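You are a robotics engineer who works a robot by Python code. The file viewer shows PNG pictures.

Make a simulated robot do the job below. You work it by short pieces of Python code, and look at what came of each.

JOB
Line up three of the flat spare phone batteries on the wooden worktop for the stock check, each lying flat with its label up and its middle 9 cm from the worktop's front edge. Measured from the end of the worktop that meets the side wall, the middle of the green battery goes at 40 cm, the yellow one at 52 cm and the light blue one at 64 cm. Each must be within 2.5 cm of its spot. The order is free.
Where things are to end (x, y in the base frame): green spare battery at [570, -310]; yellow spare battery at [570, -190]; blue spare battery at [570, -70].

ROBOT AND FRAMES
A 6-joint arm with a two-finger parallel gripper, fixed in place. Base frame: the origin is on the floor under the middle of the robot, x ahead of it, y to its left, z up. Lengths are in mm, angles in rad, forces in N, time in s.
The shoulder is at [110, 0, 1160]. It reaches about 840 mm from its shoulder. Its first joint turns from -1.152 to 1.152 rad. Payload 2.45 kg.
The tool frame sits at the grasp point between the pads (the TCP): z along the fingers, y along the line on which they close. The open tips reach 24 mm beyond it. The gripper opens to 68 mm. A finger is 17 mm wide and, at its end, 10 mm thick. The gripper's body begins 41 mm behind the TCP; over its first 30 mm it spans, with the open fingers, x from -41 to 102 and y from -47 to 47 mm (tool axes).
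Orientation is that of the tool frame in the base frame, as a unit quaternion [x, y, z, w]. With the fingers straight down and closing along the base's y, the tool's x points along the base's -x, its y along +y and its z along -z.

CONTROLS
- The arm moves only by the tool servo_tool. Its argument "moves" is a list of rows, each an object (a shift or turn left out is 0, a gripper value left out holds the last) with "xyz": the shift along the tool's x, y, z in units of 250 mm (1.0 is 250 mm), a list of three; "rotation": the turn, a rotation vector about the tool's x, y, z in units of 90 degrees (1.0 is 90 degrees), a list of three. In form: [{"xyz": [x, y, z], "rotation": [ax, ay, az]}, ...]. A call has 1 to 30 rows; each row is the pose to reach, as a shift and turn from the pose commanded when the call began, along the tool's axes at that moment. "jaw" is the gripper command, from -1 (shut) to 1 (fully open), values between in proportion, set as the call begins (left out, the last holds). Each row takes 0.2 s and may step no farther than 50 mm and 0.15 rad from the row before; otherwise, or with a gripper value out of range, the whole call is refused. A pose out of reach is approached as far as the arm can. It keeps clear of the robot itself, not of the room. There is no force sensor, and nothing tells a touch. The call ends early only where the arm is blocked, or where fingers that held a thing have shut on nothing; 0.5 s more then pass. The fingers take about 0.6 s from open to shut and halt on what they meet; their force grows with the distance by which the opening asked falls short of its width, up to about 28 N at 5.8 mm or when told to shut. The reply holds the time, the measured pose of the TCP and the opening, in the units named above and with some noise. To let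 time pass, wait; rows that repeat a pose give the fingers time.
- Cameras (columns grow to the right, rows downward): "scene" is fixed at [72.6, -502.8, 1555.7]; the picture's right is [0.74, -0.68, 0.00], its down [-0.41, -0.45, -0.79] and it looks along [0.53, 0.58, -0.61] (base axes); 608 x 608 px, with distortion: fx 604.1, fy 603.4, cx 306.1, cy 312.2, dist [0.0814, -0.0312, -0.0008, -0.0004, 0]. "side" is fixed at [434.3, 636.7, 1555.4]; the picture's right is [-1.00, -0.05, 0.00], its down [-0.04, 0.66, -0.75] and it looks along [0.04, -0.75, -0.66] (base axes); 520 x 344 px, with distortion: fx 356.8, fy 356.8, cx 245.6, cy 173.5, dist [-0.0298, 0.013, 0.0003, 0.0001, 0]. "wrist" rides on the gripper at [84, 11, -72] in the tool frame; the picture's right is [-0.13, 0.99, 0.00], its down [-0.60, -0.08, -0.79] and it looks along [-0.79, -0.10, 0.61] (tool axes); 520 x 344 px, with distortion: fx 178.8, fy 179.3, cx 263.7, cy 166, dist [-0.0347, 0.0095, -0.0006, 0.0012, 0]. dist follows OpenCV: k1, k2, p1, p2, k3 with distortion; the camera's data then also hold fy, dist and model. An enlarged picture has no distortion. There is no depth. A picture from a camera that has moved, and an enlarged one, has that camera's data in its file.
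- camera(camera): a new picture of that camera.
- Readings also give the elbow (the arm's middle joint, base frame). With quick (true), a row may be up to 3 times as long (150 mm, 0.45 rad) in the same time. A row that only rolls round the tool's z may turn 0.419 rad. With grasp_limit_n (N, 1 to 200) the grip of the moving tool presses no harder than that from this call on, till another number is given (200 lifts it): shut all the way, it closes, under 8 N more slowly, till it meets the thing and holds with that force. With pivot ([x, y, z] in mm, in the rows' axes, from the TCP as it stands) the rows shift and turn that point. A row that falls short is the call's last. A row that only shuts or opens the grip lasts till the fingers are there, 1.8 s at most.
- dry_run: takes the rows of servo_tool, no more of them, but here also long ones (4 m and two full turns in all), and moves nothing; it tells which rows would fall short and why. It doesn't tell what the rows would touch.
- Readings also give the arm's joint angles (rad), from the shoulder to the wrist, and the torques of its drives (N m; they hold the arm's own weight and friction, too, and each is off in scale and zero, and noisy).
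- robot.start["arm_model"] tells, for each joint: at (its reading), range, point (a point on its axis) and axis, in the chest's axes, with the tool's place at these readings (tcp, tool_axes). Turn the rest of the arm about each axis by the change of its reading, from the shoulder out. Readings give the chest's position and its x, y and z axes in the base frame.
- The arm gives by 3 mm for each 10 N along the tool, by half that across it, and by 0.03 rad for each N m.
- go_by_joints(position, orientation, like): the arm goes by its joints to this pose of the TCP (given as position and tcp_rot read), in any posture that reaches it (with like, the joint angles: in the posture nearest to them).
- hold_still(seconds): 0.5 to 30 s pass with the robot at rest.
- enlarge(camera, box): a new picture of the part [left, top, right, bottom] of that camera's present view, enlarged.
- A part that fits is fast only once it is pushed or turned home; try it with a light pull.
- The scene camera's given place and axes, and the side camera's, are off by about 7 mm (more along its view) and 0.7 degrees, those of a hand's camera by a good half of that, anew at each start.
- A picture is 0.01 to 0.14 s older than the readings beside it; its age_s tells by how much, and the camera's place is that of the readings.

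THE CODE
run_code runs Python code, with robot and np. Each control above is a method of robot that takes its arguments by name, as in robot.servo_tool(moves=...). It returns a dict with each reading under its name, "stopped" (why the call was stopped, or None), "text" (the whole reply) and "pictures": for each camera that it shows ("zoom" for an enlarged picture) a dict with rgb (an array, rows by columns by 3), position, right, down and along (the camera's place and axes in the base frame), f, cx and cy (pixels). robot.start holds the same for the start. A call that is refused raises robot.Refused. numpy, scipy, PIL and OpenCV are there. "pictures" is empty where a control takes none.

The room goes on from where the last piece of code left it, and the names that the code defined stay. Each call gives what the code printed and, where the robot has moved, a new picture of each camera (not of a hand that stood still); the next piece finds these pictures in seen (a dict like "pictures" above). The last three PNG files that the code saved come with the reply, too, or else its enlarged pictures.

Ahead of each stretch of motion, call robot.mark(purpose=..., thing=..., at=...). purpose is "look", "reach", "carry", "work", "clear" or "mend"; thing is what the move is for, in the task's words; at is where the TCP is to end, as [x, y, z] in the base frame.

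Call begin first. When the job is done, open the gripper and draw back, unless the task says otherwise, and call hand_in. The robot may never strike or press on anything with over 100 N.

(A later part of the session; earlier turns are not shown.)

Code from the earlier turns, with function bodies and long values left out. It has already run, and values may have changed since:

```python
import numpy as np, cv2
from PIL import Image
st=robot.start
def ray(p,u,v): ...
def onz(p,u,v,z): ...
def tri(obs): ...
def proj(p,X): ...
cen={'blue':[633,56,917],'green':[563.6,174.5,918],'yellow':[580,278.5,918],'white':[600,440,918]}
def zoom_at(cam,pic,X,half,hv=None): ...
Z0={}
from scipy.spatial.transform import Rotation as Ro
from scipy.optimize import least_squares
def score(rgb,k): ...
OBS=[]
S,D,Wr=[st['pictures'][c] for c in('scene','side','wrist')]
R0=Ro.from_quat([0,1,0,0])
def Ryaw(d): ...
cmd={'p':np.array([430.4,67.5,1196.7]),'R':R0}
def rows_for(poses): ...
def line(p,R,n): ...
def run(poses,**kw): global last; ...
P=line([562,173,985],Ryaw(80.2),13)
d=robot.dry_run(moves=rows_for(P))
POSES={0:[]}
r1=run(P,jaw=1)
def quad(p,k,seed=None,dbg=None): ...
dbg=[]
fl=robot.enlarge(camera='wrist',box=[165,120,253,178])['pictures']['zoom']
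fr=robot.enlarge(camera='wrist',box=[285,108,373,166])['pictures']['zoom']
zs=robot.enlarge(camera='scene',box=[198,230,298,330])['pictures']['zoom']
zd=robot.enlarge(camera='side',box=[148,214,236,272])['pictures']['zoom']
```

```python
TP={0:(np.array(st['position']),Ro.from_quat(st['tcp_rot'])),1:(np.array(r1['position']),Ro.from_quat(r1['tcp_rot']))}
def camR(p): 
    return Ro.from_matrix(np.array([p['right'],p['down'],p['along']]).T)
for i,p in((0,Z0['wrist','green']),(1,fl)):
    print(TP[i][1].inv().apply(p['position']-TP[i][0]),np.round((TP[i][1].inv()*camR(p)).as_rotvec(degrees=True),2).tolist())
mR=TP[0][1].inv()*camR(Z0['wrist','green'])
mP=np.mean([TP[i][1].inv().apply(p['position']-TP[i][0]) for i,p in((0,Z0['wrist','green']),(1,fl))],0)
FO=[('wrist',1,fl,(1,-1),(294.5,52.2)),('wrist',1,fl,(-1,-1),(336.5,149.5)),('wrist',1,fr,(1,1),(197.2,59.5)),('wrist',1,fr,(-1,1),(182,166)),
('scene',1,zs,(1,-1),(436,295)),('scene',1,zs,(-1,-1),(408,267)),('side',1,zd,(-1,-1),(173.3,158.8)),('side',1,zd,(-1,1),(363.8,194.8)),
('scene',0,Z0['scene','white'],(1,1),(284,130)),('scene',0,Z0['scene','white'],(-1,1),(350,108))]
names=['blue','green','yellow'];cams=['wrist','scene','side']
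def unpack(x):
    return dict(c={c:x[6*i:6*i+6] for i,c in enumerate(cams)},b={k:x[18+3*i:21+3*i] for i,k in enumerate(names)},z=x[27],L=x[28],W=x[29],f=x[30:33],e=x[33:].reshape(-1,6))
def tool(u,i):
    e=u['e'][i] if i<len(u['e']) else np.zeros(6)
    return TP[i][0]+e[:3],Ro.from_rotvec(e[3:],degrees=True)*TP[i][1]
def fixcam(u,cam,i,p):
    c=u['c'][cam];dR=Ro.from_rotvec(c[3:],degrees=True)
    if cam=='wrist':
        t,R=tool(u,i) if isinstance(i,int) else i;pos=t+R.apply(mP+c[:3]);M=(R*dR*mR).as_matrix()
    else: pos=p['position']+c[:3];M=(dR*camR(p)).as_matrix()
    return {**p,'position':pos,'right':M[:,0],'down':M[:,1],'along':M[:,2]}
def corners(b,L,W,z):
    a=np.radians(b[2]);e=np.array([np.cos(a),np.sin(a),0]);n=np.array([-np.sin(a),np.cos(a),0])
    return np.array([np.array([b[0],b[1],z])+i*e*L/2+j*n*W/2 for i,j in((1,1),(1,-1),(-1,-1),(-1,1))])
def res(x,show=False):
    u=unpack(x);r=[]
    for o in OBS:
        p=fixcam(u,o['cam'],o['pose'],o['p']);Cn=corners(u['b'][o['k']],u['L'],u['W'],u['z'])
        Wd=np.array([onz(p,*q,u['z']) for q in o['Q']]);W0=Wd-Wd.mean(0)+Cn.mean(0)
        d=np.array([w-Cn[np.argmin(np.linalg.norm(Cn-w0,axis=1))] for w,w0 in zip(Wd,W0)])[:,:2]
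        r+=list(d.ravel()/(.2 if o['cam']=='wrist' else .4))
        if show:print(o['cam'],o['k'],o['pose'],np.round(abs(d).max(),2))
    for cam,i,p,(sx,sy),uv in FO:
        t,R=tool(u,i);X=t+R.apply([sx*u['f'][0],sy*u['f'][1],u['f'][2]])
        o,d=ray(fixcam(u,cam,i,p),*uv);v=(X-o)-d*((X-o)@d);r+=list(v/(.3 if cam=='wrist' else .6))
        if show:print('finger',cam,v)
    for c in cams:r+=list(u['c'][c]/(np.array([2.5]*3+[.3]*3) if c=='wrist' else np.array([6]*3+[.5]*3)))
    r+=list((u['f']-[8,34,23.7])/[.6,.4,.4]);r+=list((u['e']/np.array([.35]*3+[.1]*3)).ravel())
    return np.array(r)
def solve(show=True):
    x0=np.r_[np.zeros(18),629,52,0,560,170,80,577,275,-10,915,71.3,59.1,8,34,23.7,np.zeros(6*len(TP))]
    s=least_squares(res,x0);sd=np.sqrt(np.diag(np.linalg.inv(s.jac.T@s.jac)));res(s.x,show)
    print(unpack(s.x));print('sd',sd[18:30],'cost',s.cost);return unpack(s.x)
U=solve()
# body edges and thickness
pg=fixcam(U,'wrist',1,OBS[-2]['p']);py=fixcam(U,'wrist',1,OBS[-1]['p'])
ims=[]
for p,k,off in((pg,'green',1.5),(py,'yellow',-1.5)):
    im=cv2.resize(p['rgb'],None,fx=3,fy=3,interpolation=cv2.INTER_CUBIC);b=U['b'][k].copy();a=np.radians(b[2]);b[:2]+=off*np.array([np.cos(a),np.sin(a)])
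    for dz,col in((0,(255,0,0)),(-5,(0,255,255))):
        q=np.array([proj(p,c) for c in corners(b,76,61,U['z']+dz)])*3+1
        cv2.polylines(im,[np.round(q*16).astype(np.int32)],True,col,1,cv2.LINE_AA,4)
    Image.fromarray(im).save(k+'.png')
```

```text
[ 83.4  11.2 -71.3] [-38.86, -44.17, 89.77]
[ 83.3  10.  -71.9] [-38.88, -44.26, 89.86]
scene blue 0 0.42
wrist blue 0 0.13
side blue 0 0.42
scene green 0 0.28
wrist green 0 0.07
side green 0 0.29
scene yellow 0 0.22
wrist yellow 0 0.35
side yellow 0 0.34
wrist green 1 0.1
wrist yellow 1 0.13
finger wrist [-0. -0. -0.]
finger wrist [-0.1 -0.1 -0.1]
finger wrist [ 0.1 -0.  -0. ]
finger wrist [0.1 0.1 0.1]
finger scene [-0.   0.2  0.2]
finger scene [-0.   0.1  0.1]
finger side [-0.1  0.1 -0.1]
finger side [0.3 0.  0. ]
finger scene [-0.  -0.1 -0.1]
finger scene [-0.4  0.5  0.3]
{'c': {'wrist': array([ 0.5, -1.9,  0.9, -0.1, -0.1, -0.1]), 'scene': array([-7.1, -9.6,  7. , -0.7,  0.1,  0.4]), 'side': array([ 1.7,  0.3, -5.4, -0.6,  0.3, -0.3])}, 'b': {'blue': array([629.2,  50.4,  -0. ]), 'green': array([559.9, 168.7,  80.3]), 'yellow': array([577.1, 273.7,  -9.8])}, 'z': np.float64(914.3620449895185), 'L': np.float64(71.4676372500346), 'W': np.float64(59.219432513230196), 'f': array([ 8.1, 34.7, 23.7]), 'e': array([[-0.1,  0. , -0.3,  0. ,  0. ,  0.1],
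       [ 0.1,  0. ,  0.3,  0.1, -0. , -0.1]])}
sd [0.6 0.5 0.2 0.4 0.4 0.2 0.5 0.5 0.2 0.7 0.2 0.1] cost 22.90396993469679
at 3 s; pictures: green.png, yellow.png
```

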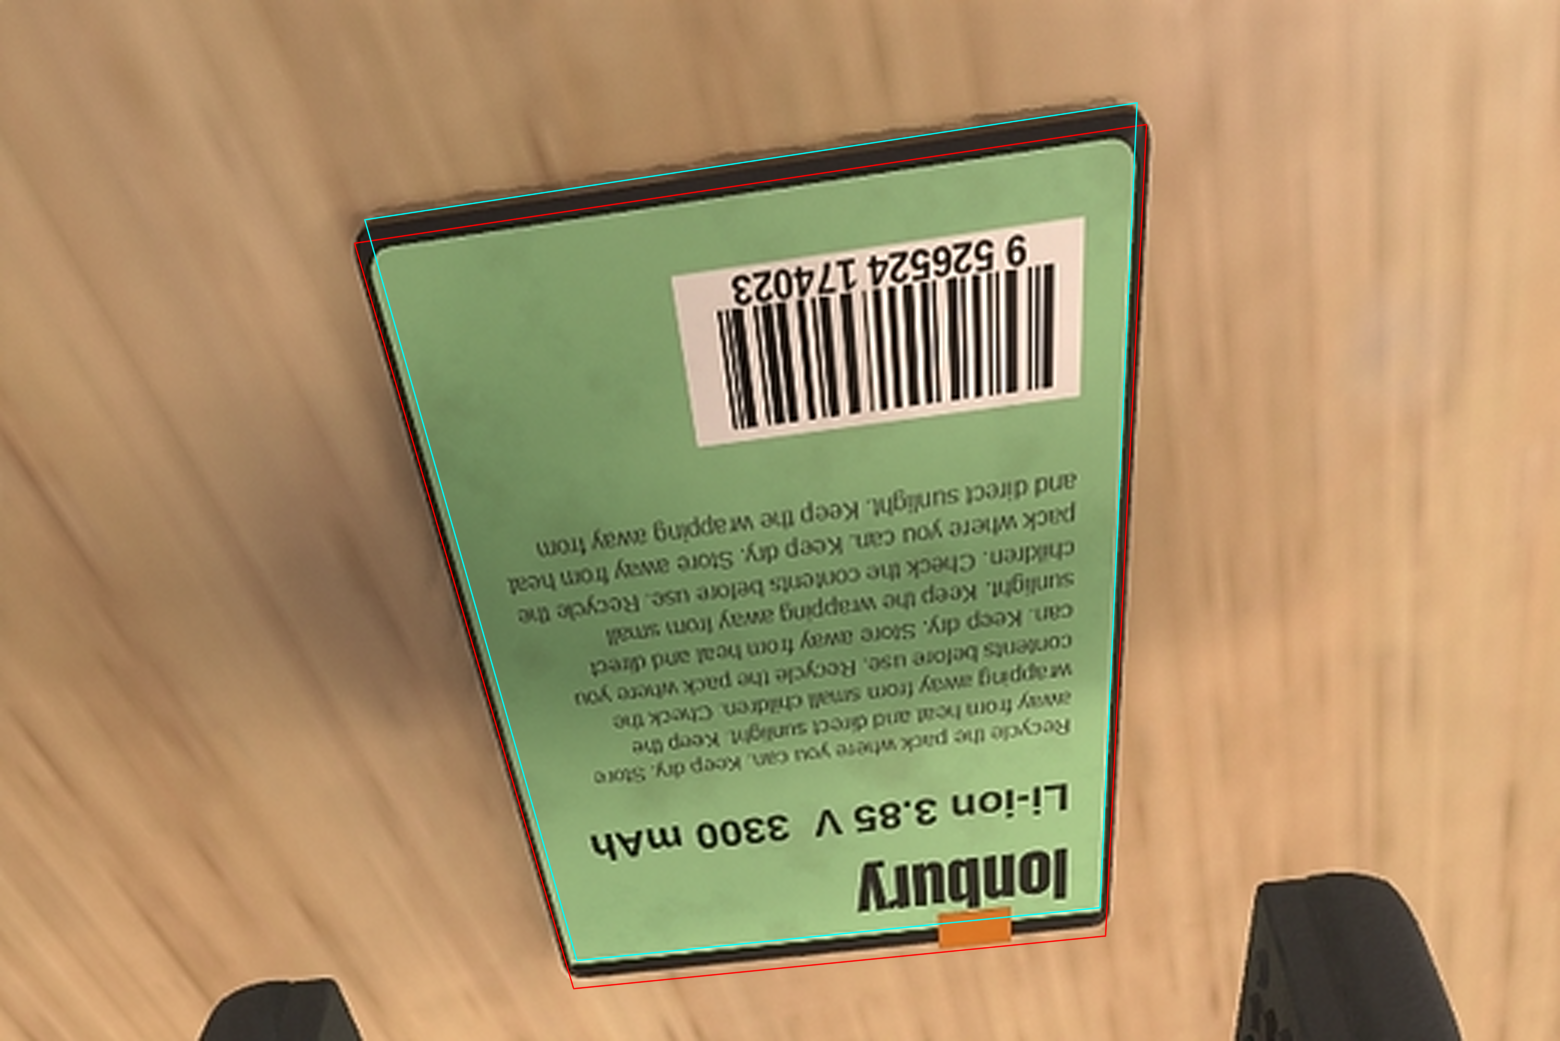

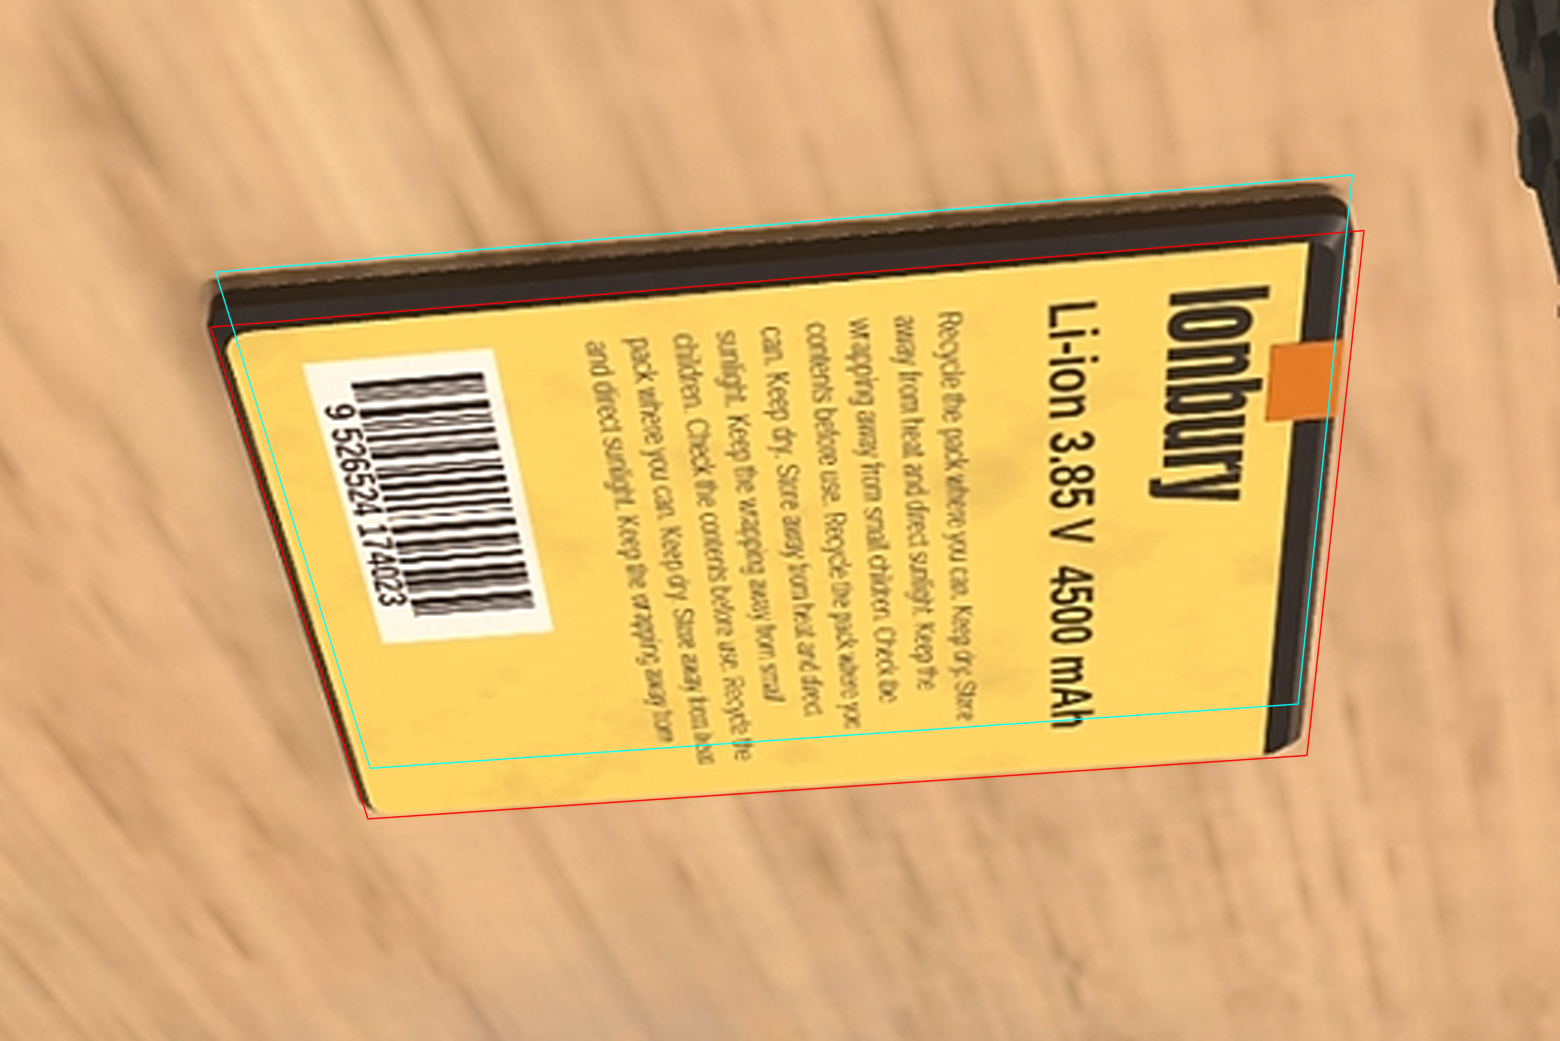

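```python
ZG=934.6
robot.mark(purpose='reach',thing='green spare battery',at=[560.1,170,ZG])
Rg=Ryaw(80.3)
r2=run([(np.array(p,float),Rg) for p in([561,171.5,970],[560.2,170.2,953],[560.1,170,941],[560.1,170,ZG])])
zs2=robot.enlarge(camera='scene',box=[203,255,303,355])['pictures']['zoom']
zd2=robot.enlarge(camera='side',box=[152,225,240,283])['pictures']['zoom']
zw2=robot.enlarge(camera='wrist',box=[175,65,365,190])['pictures']['zoom']
Image.fromarray(zs2['rgb']).save('a.png');Image.fromarray(zd2['rgb']).resize((1040,694),Image.LANCZOS).save('b.png');Image.fromarray(zw2['rgb']).resize((1040,694),Image.LANCZOS).save('c.png')
```

```text
time: 4.2
position: [561.6, 170.6, 938.1]
tcp_rot: [-0.643, 0.765, -0.005, 0.003]
opening: 67.5
joint angles: [-0.365, 0.782, 0.0, 1.684, -0.01, 0.665, -1.028]
joint torques: [-0.41, -7.08, 0.12, -1.79, 0.08, -0.03, 0.07]
elbow: [337.6, 89.9, 1362.7]
joints allow a turn about the tool's z of: [4.014, -1.92]
chest position: [110.0, -0.2, 1160.3]
chest axes: [[1.0, 0.0, 0.0002], [0.0, 1.0, 0.0001], [-0.0002, -0.0001, 1.0]]
stopped None cmd [560.1 170.  934.6] err [1.5 0.6 3.5] [-0.2 -0.6 -0.2]
at 4 s; pictures: scene, wrist, side, a.png, b.png, c.png
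```

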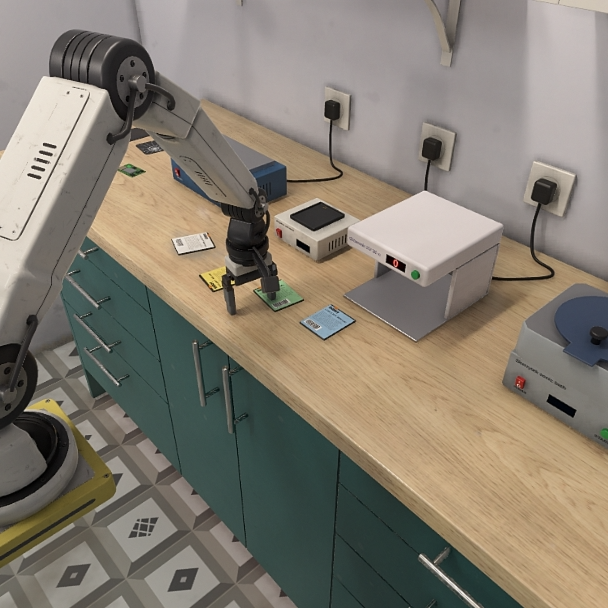

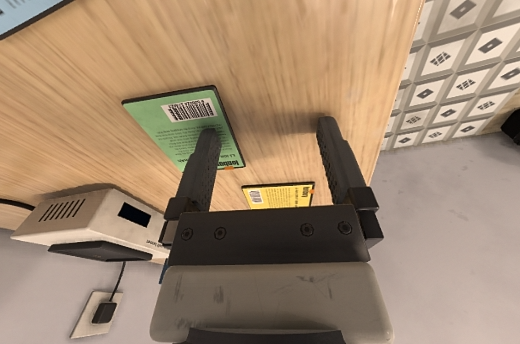

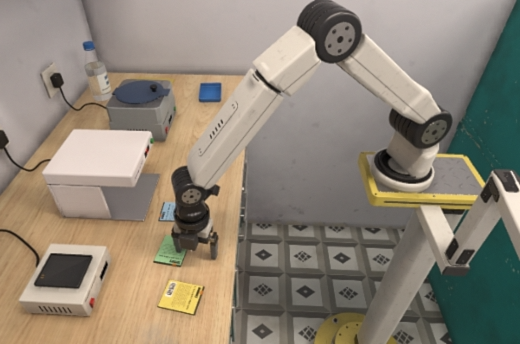

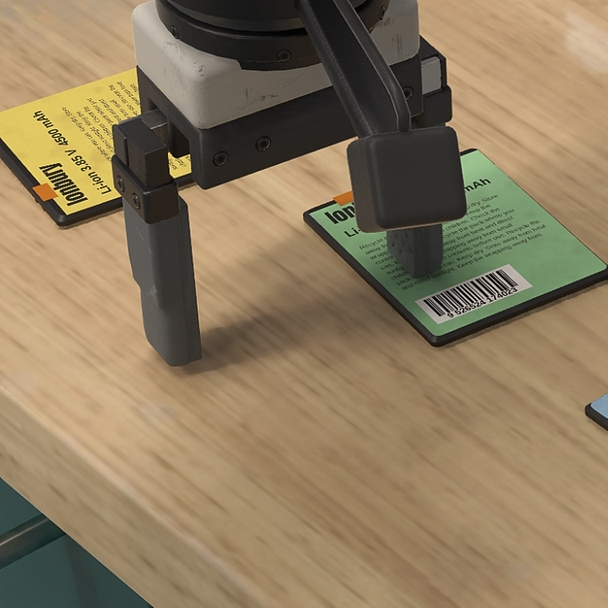

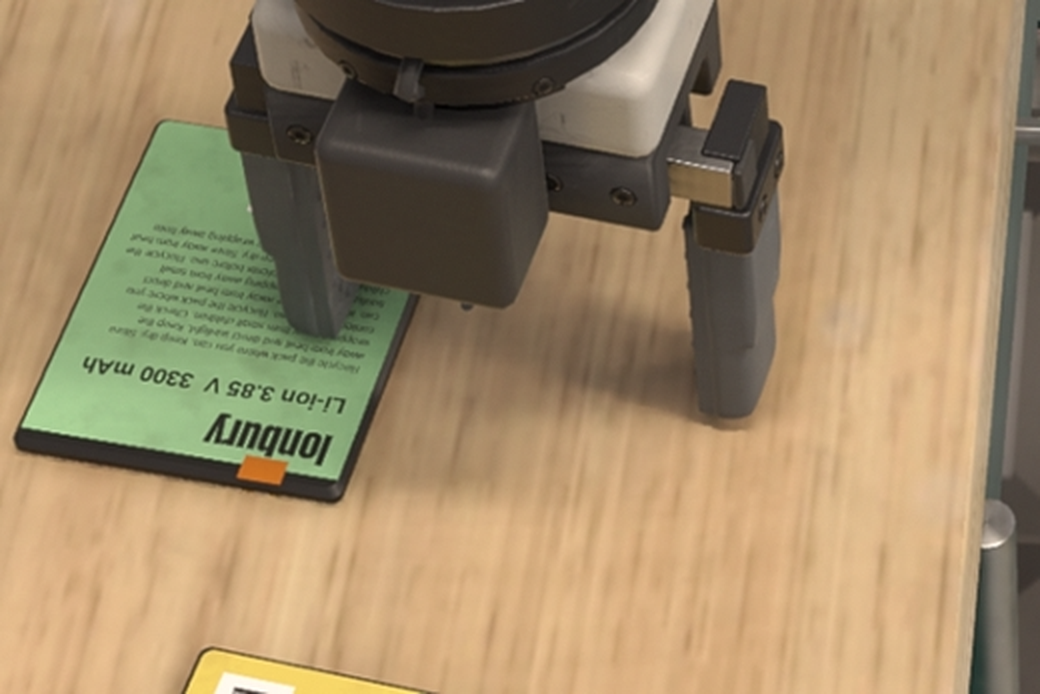

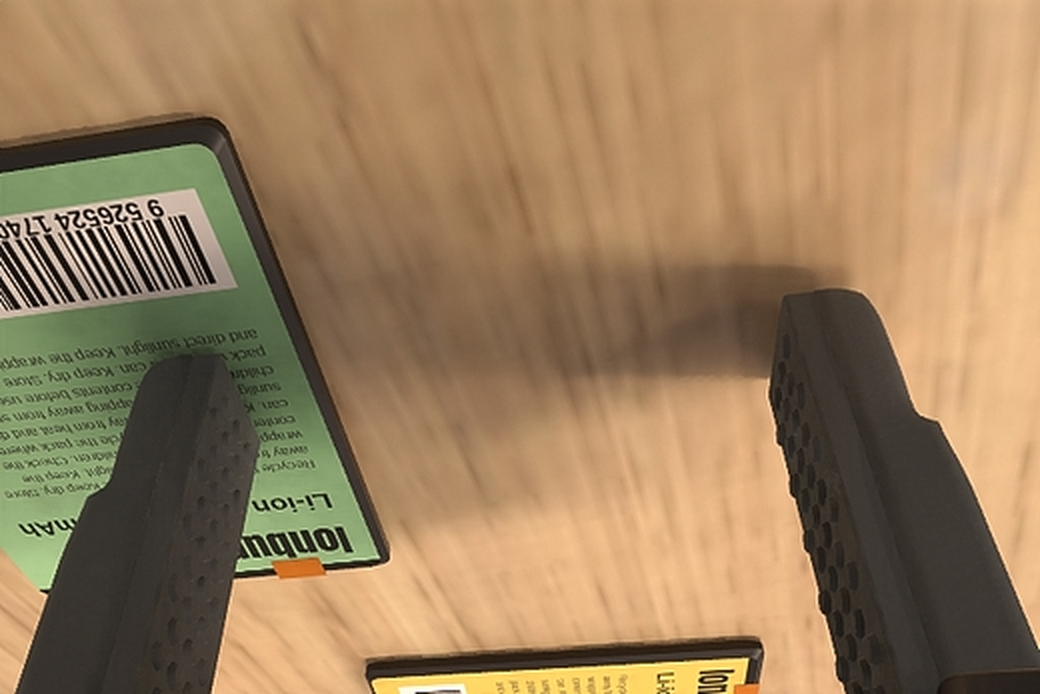

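```python
T2=(np.array(r2['position']),Ro.from_quat(r2['tcp_rot']))
def locate(p,cam,k,T=None,dbg=None,z=None):
    pc=fixcam(U,cam,T,p);Q=quad(pc,k,dbg=dbg)
    W=np.array([onz(pc,*q,z or U['z']) for q in Q]);E=W-np.roll(W,1,0);l=np.linalg.norm(E,axis=1)
    i=0 if l[0]+l[2]>l[1]+l[3] else 1;e=E[i]-E[i+2];a=(np.degrees(np.arctan2(e[1],e[0]))+60)%180-60
    print(cam,k,W.mean(0),l,round(a,1));return W.mean(0),a,W
cen['green']=[609,160,914.4];dbg=[]
p=robot.enlarge(camera='wrist',box=[105,72,265,178])['pictures']['zoom']
g=locate(p,'wrist','green',T2,dbg);print(g[2])
for k in('yellow',):locate(zoom_at('side',D,cen[k],44),'side',k,None,dbg)
Image.fromarray(np.hstack(dbg)).save('a.png')
locate(zoom_at('scene',S,cen['blue'],50),'scene','blue')
Sc=fixcam(U,'scene',None,S);Dc=fixcam(U,'side',None,D)
print('uv top front',tri([(Sc,348,227),(Dc,133,180)]),tri([(Sc,427,272),(Dc,152,131)]))
print('charger front foot',onz(Sc,318,262,910),onz(Sc,276,238,910),'top',tri([(Sc,274,217),(Dc,85,304)]))
```

```text
Traceback (most recent call last):
  File "code10", line 10, in <module>
    g=locate(p,'wrist','green',T2,dbg);print(g[2])
  File "code10", line 4, in locate
    pc=fixcam(U,cam,T,p);Q=quad(pc,k,dbg=dbg)
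                           ~~~~^^^^^^^^^^^^^^
  File "code7", line 22, in quad
    vx,vy,x0,y0=cv2.fitLine(q.astype(np.float32),cv2.DIST_L1,0,.01,.01)[:,0]
                ~~~~~~~~~~~^^^^^^^^^^^^^^^^^^^^^^^^^^^^^^^^^^^^^^^^^^^^
cv2.error: OpenCV(4.12.0) /io/opencv/modules/imgproc/src/linefit.cpp:50: error: (-215:Assertion failed) count > 0 in function 'fitLine2D_wods'
at 4 s; pictures: 045_zoom.png
```

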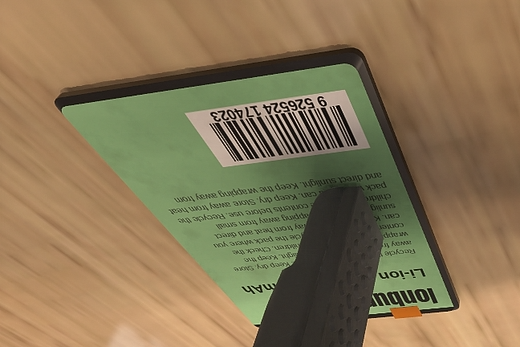

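```python
pc=fixcam(U,'wrist',T2,p)
A,B,Cc=[onz(pc,*q,U['z']) for q in((57.5,107),(351.5,62),(452.5,305))]
print(A,B,Cc,(A+Cc)/2,np.linalg.norm(A-B),np.linalg.norm(Cc-B),np.degrees(np.arctan2(*(Cc-B)[1::-1])),np.degrees(np.arctan2(*(A-B)[1::-1])))
locate(zoom_at('side',D,cen['yellow'],44),'side','yellow')
locate(zoom_at('scene',S,cen['blue'],50),'scene','blue')
Sc=fixcam(U,'scene',None,S);Dc=fixcam(U,'side',None,D)
print('uv top front',tri([(Sc,348,227),(Dc,133,180)]),tri([(Sc,427,272),(Dc,152,131)]))
print('charger front foot',onz(Sc,318,262,910),onz(Sc,276,238,910),'top',tri([(Sc,274,217),(Dc,85,304)]))
Image.fromarray(robot.enlarge(camera='scene',box=[160,180,400,380])['pictures']['zoom']['rgb']).save('a.png')
```

```text
[640.6 123.1 914.4] [582.1 131.4 914.4] [591.8 202.  914.4] [616.2 162.6 914.4] 59.03180160847876 71.2888699310503 82.19286786156418 -8.062085989248931
side yellow [577.1 273.5 914.4] [59.5 71.5 59.5 71.5] -9.9
scene blue [629.1  50.5 914.4] [59.6 72.  59.6 72. ] -0.1
uv top front (array([ 701.6,   87. , 1049.8]), [4.3, 4.3]) (array([ 699.1,  -85.1, 1053.8]), [1.0, 1.0])
charger front foot [745.  197.9 910. ] [740.9 320.1 910. ] top (array([737.9, 322.8, 957.6]), [1.6, 1.6])
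at 4 s; pictures: a.png
```

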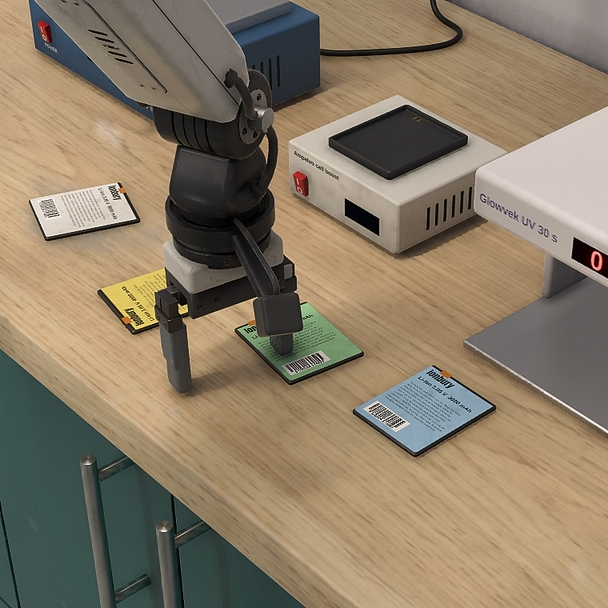

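```python
robot.mark(purpose='mend',thing='green spare battery',at=[616.4,163.8,ZG])
r3=run([(np.array(p,float),Ryaw(a)) for p,a in(([560.6,170,945],80.3),([567,169.3,956],80.5),([587,167,960],81.2),([608,164.7,958],81.9),([616.4,163.8,952],82.1))])
def Tof(r):return (np.array(r['position']),Ro.from_quat(r['tcp_rot']))
def Tcam(p):
    R=camR(p)*mR.inv();return (p['position']-R.apply(mP),R)
cen['green']=[616,163,914.4];dbg=[]
p=robot.enlarge(camera='wrist',box=[175,45,365,170])['pictures']['zoom']
Image.fromarray(p['rgb']).save('a.png')
g=locate(p,'wrist','green',Tof(r3),dbg);g=locate(p,'wrist','green',Tcam(p));print(Tcam(p)[0])
Image.fromarray(dbg[0]).resize((1040,694),Image.LANCZOS).save('a.png')
```

```text
time: 5.7
position: [616.7, 164.3, 951.2]
tcp_rot: [-0.656, 0.754, 0.0, 0.0]
opening: 68.1
joint angles: [-0.312, 0.874, 0.0, 1.447, 0.0, 0.82, -1.119]
joint torques: [0.2, -12.31, 0.05, -4.38, -0.06, -0.05, 0.05]
elbow: [355.3, 79.8, 1341.8]
joints allow a turn about the tool's z of: [4.014, -1.745]
chest position: [110.2, -0.1, 1160.3]
chest axes: [[1.0, 0.0, 0.0], [0.0, 1.0, 0.0], [0.0, 0.0, 1.0]]
stopped None cmd [616.4 163.8 952. ] err [ 0.3  0.5 -0.8] [ 0.   0.  -0.1]
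wrist green [615.3 162.8 914.4] [58.9 71.1 58.8 71.1] 82.2
wrist green [614.3 163.1 914.4] [59.2 71.5 59.2 71.5] 82.0
[615.6 164.2 951.8]
at 6 s; pictures: scene, wrist, side, a.png
```

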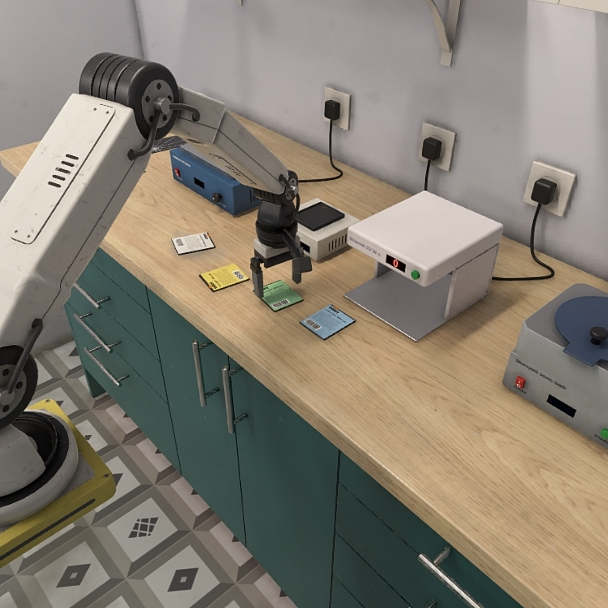

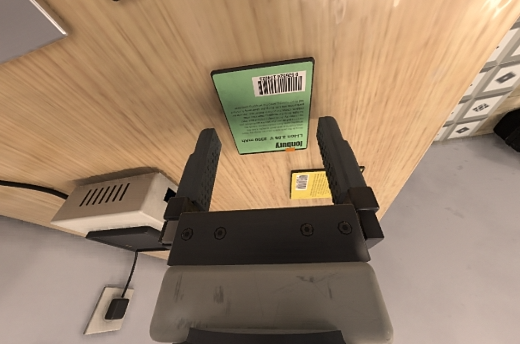

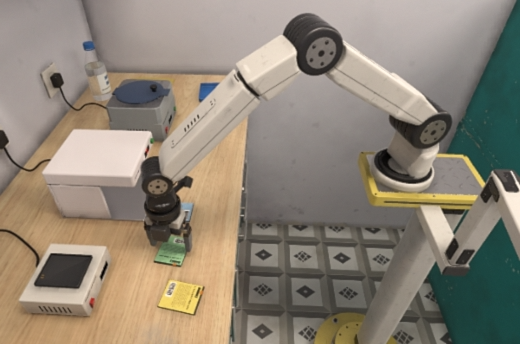

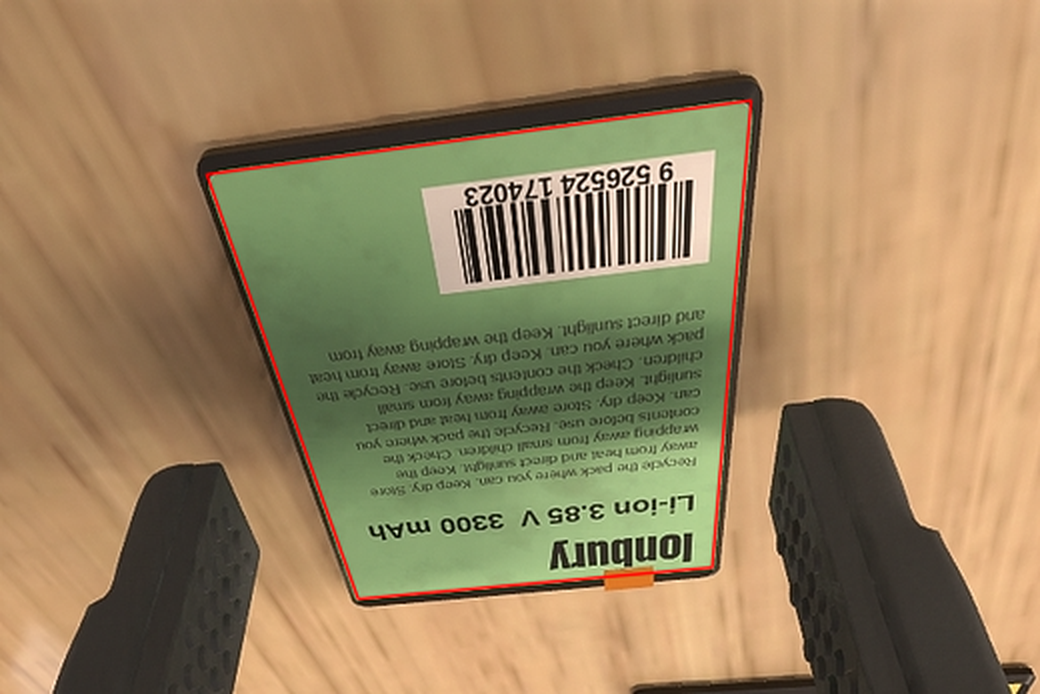

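```python
robot.mark(purpose='reach',thing='green spare battery',at=[615.3,163.8,ZG])
Rg=Ryaw(82.1)
r4=run([(np.array(p,float),Rg) for p in([615.3,163.8,945],[615.3,163.8,938.5],[615.3,163.8,ZG])])
def wz(name='c.png',box=[175,65,365,190]):
    z=robot.enlarge(camera='wrist',box=box)['pictures']['zoom'];Image.fromarray(z['rgb']).resize((1040,694),Image.LANCZOS).save(name);return z
def sz(X,name='a.png'):
    z=zoom_at('scene',Sc,X,50);Image.fromarray(z['rgb']).save(name);return z
wz();sz([615,164,925]);
```

```text
time: 6.6
position: [616.1, 163.8, 934.6]
tcp_rot: [-0.656, 0.754, 0.0, 0.0]
opening: 68.1
joint angles: [-0.314, 0.908, 0.0, 1.443, 0.0, 0.789, -1.117]
joint torques: [0.66, -11.45, 0.03, -4.39, 0.01, 0.06, -0.06]
elbow: [364.1, 83.3, 1332.5]
joints allow a turn about the tool's z of: [4.014, -1.745]
chest position: [110.2, -0.1, 1160.3]
chest axes: [[1.0, 0.0, 0.0], [0.0, 1.0, 0.0], [0.0, 0.0, 1.0]]
stopped None cmd [615.3 163.8 934.6] err [0.8 0.  0. ] [ 0.   0.  -0.1]
at 7 s; pictures: scene, wrist, side, c.png, a.png
```

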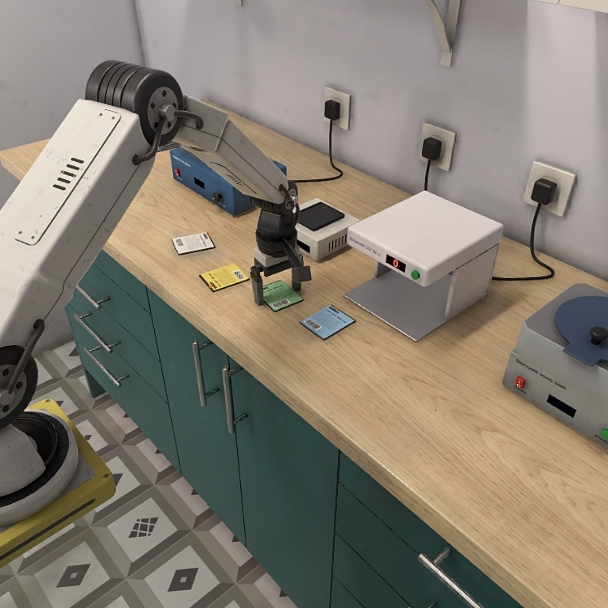

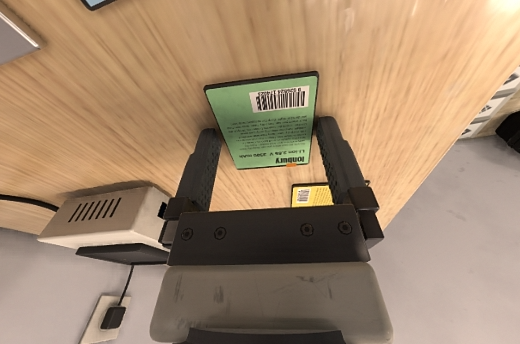

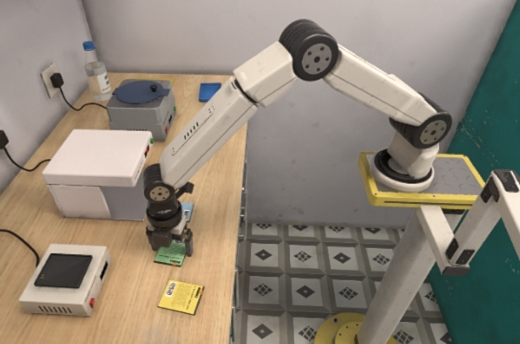

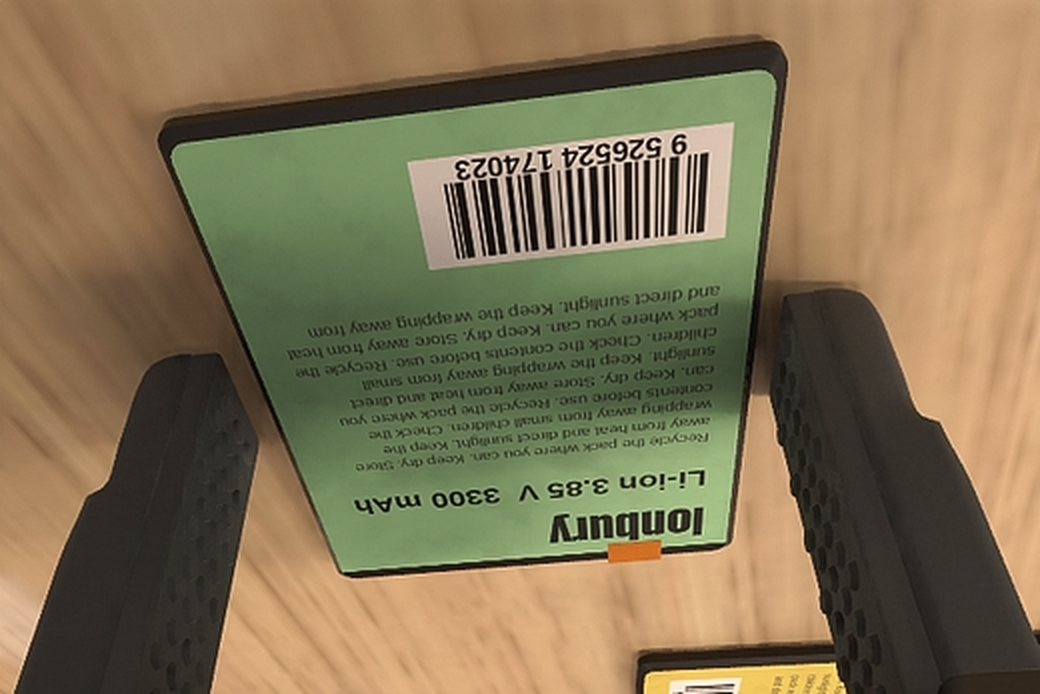

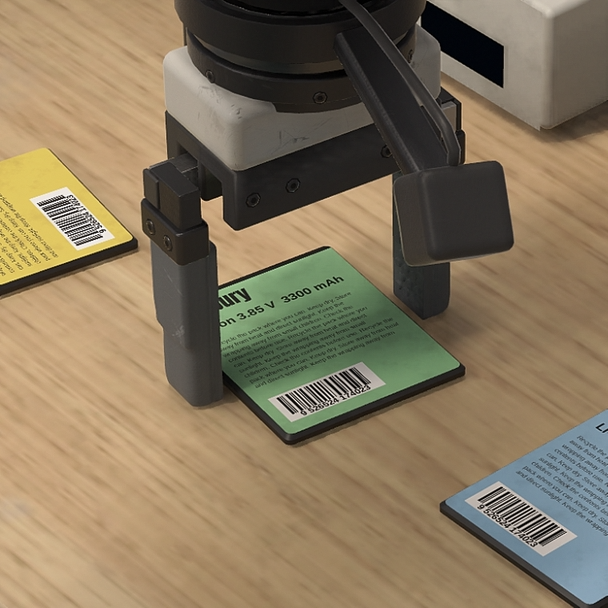

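```python
r5=run([(cmd['p'],cmd['R'])],jaw=-1,grasp_limit_n=18)
z=wz();locate(z,'wrist','green',Tof(r5));
```

```text
time: 7.3
position: [616.1, 163.7, 934.6]
tcp_rot: [-0.656, 0.754, 0.001, 0.001]
opening: 61.5
joint angles: [-0.312, 0.908, 0.0, 1.443, 0.002, 0.789, -1.119]
joint torques: [0.11, -11.83, 0.04, -4.47, 0.04, 0.1, -0.01]
elbow: [364.1, 83.3, 1332.5]
joints allow a turn about the tool's z of: [4.014, -1.745]
chest position: [110.2, -0.1, 1160.3]
chest axes: [[1.0, 0.0, 0.0], [0.0, 1.0, 0.0], [0.0, 0.0, 1.0]]
stopped None cmd [615.3 163.8 934.6] err [ 0.8 -0.1  0. ] [ 0.2 -0.  -0.1]
wrist green [618.9 184.1 914.4] [58.7 27.7 59.2 27.5] -8.0
at 7 s; pictures: scene, wrist, side, c.png
```

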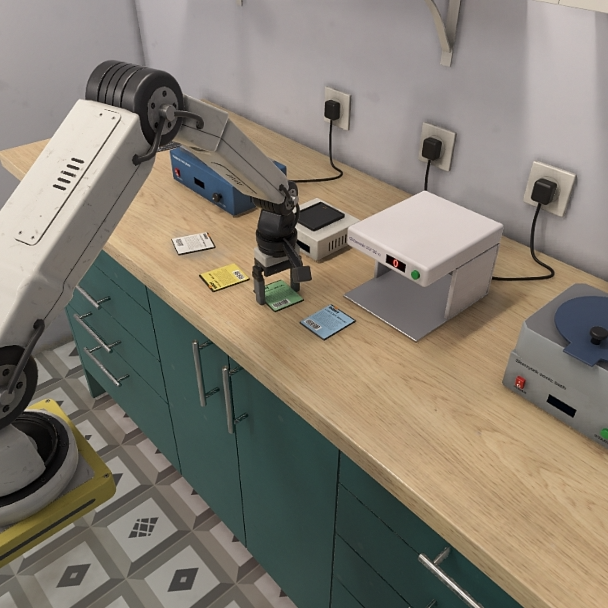

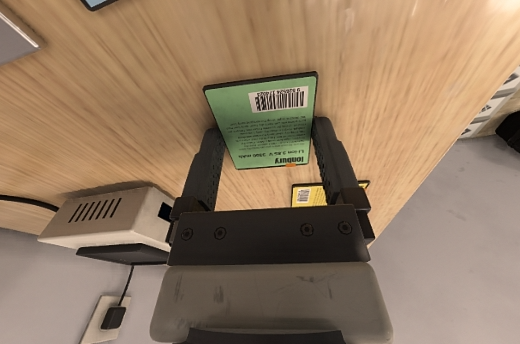

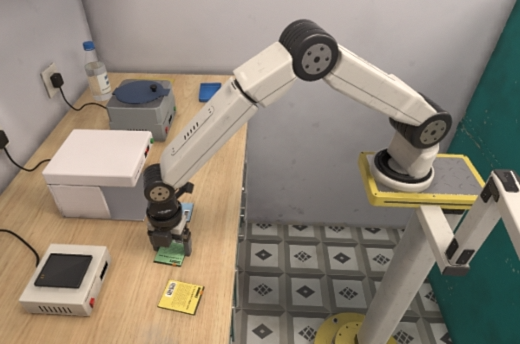

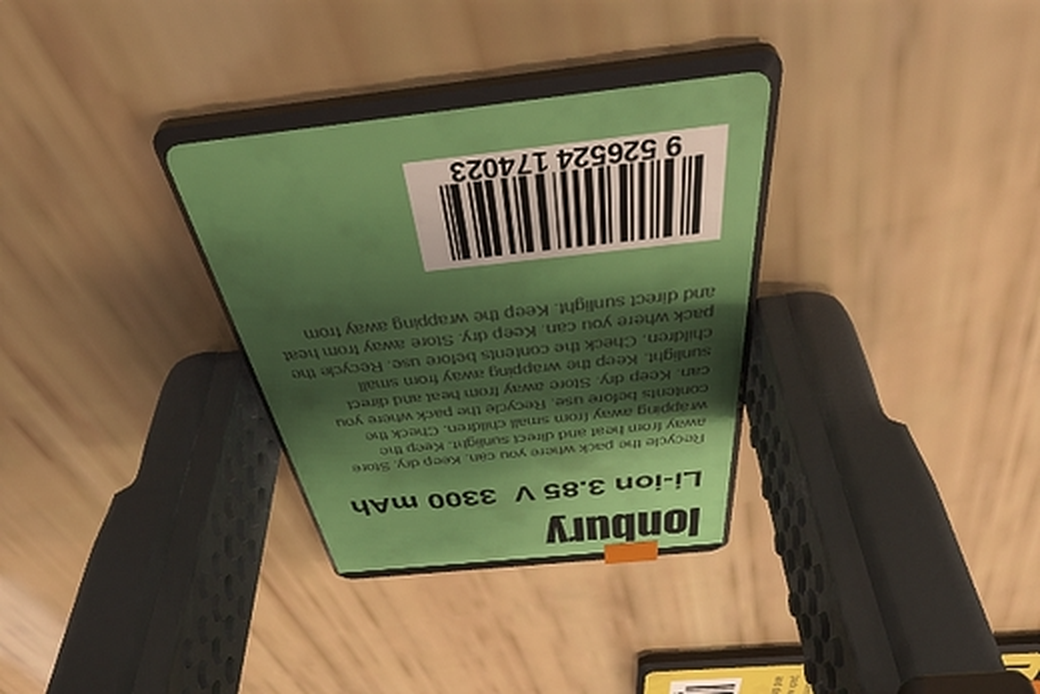

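```python
def score(rgb,k):
    f=cv2.GaussianBlur(rgb.astype(np.float32),(0,0),0.7);r,g,b=f[...,0],f[...,1],f[...,2]
    if k=='green': return (g-r)*1.7
    if k=='blue': return (b-r)*1.3
    if k=='yellow': return ((g-b)-1.3*(r-g))*1.5
def ss(t):t=np.clip(t,0,1);return 3*t*t-2*t**3
def arc(p,R,top,n,up=3,dn=3):
    p=np.array(p,float);p0=cmd['p'];rv=(cmd['R'].inv()*R).as_rotvec();out=[]
    for i in range(1,n+1):
        s=ss((i-1)/(n-1));q=p0+(p-p0)*s
        q[2]=p0[2]+(top-p0[2])*np.sin(min(i/up,1)*np.pi/2) if i<=n-dn else p[2]+(top-p[2])*np.sin((n-i)/dn*np.pi/2)
        out.append((q,cmd['R']*Ro.from_rotvec(rv*s)))
    print('max step',max(np.linalg.norm(b[0]-a[0]) for a,b in zip(out,out[1:])))
    return out
robot.mark(purpose='carry',thing='green spare battery',at=[570,-310,ZG])
r6=run(arc([570,-310,946],Ryaw(0),970,17,up=4,dn=4))
z=wz();sz([570,-310,925]);
```

```text
max step 44.3889072625106
time: 11.2
position: [570.2, -310.3, 944.5]
tcp_rot: [-0.001, 1.0, -0.001, 0.002]
opening: 61.1
joint angles: [0.593, 0.949, 0.0, 1.325, 0.0, 0.864, -0.593]
joint torques: [0.43, -12.98, 0.13, -4.75, -0.07, 0.07, -0.03]
elbow: [339.0, -151.1, 1321.4]
joints allow a turn about the tool's z of: [3.491, -2.269]
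chest position: [110.2, -0.1, 1160.3]
chest axes: [[1.0, 0.0, 0.0], [0.0, 1.0, 0.0], [0.0, 0.0, 1.0]]
stopped None cmd [ 570. -310.  946.] err [ 0.2 -0.3 -1.5] [-0.1 -0.2  0.1]
at 11 s; pictures: scene, wrist, side, c.png, a.png
```

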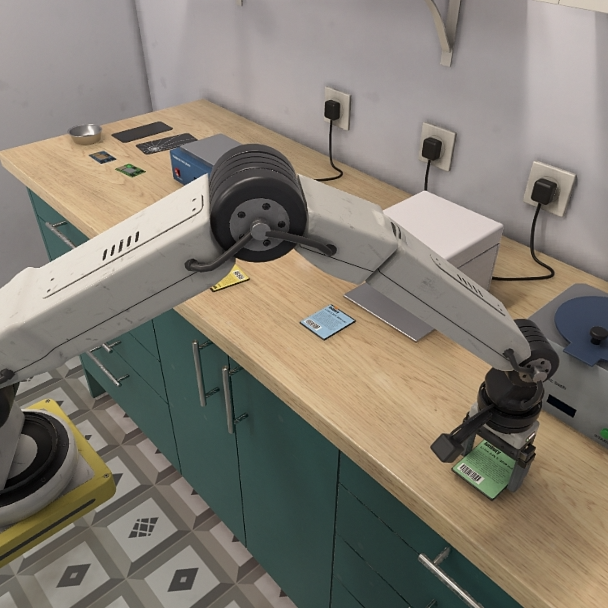

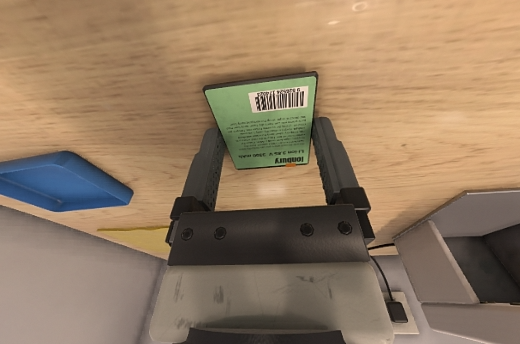

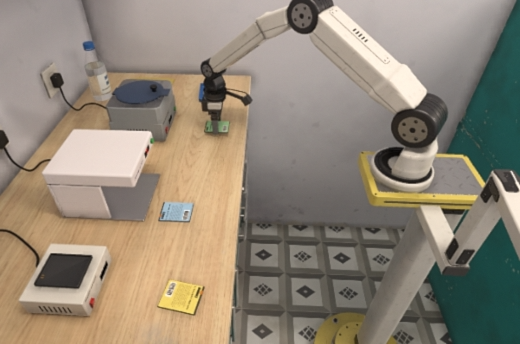

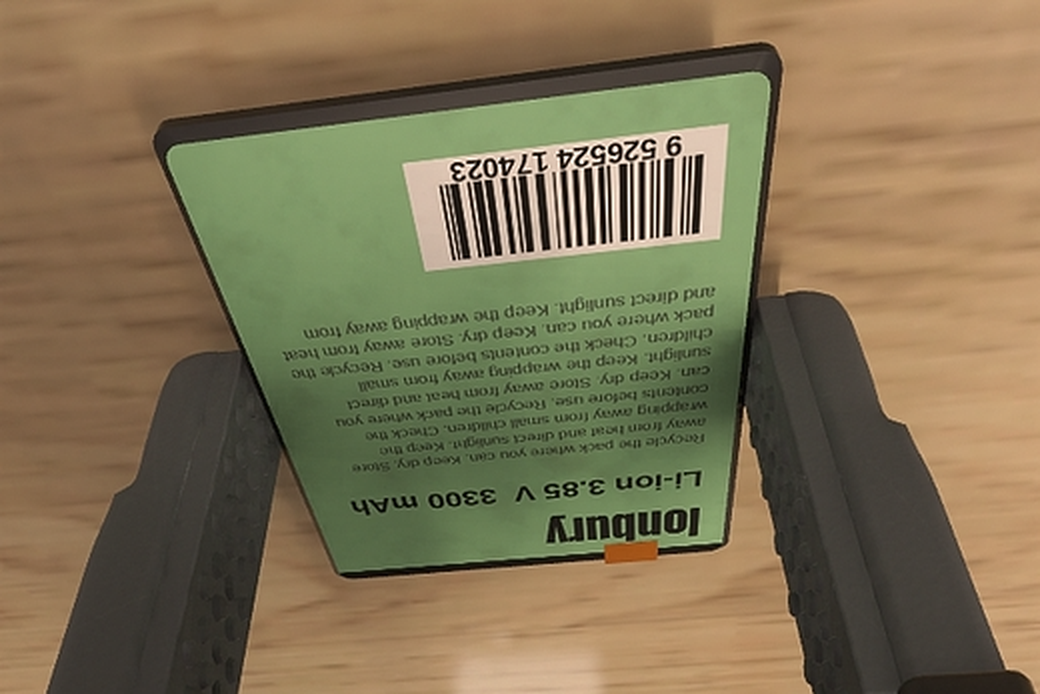

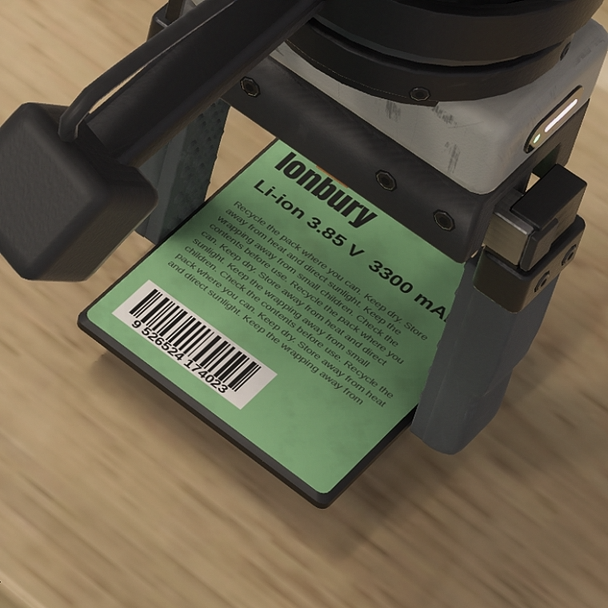

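```python
print('wall end',onz(Dc,120,73,910),onz(Dc,235,75,910),'front',onz(Sc,148,277,910),onz(Sc,500,566,910),onz(Dc,239,220,910))
r7=run([(np.array(p,float),Ryaw(0)) for p in([570,-310,939],[570,-310,ZG])])
robot.mark(purpose='clear',thing='green spare battery',at=[570,-310,ZG])
r8=run([(cmd['p'],cmd['R'])],jaw=1)
wz();locate(zoom_at('side',D,cen['yellow'],44),'side','yellow');
```

```text
wall end [1013.3 -707.2  910. ] [ 541.1 -713.4  910. ] front [472.9 370.4 910. ] [ 475.9 -390.6  910. ] [476.1  65.9 910. ]
time: 11.9
position: [569.2, -309.9, 934.7]
tcp_rot: [-0.001, 1.0, -0.001, 0.001]
opening: 61.1
joint angles: [0.593, 0.969, 0.0, 1.321, 0.0, 0.848, -0.595]
joint torques: [0.32, -11.26, 0.12, -4.71, 0.03, -0.07, -0.03]
elbow: [339.0, -157.1, 1314.0]
joints allow a turn about the tool's z of: [3.491, -2.269]
chest position: [110.2, -0.1, 1160.3]
chest axes: [[1.0, 0.0, 0.0], [0.0, 1.0, 0.0], [0.0, 0.0, 1.0]]
stopped None cmd [ 570.  -310.   934.6] err [-0.8  0.1  0.1] [-0.1 -0.1  0.1]
time: 12.5
position: [569.2, -310.2, 934.6]
tcp_rot: [0.0, 1.0, 0.0, 0.0]
opening: 68.0
joint angles: [0.593, 0.97, 0.0, 1.318, 0.0, 0.852, -0.597]
joint torques: [0.02, -11.27, 0.18, -3.82, 0.05, -0.02, 0.01]
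elbow: [339.9, -155.2, 1315.4]
joints allow a turn about the tool's z of: [3.491, -2.269]
chest position: [110.2, -0.1, 1160.3]
chest axes: [[1.0, 0.0, 0.0], [0.0, 1.0, 0.0], [0.0, 0.0, 1.0]]
stopped None cmd [ 570.  -310.   934.6] err [-0.8 -0.2  0. ] [0. 0. 0.]
side yellow [577.  273.5 914.4] [60.  72.  60.  72.1] -9.9
at 13 s; pictures: scene, wrist, side, c.png
```

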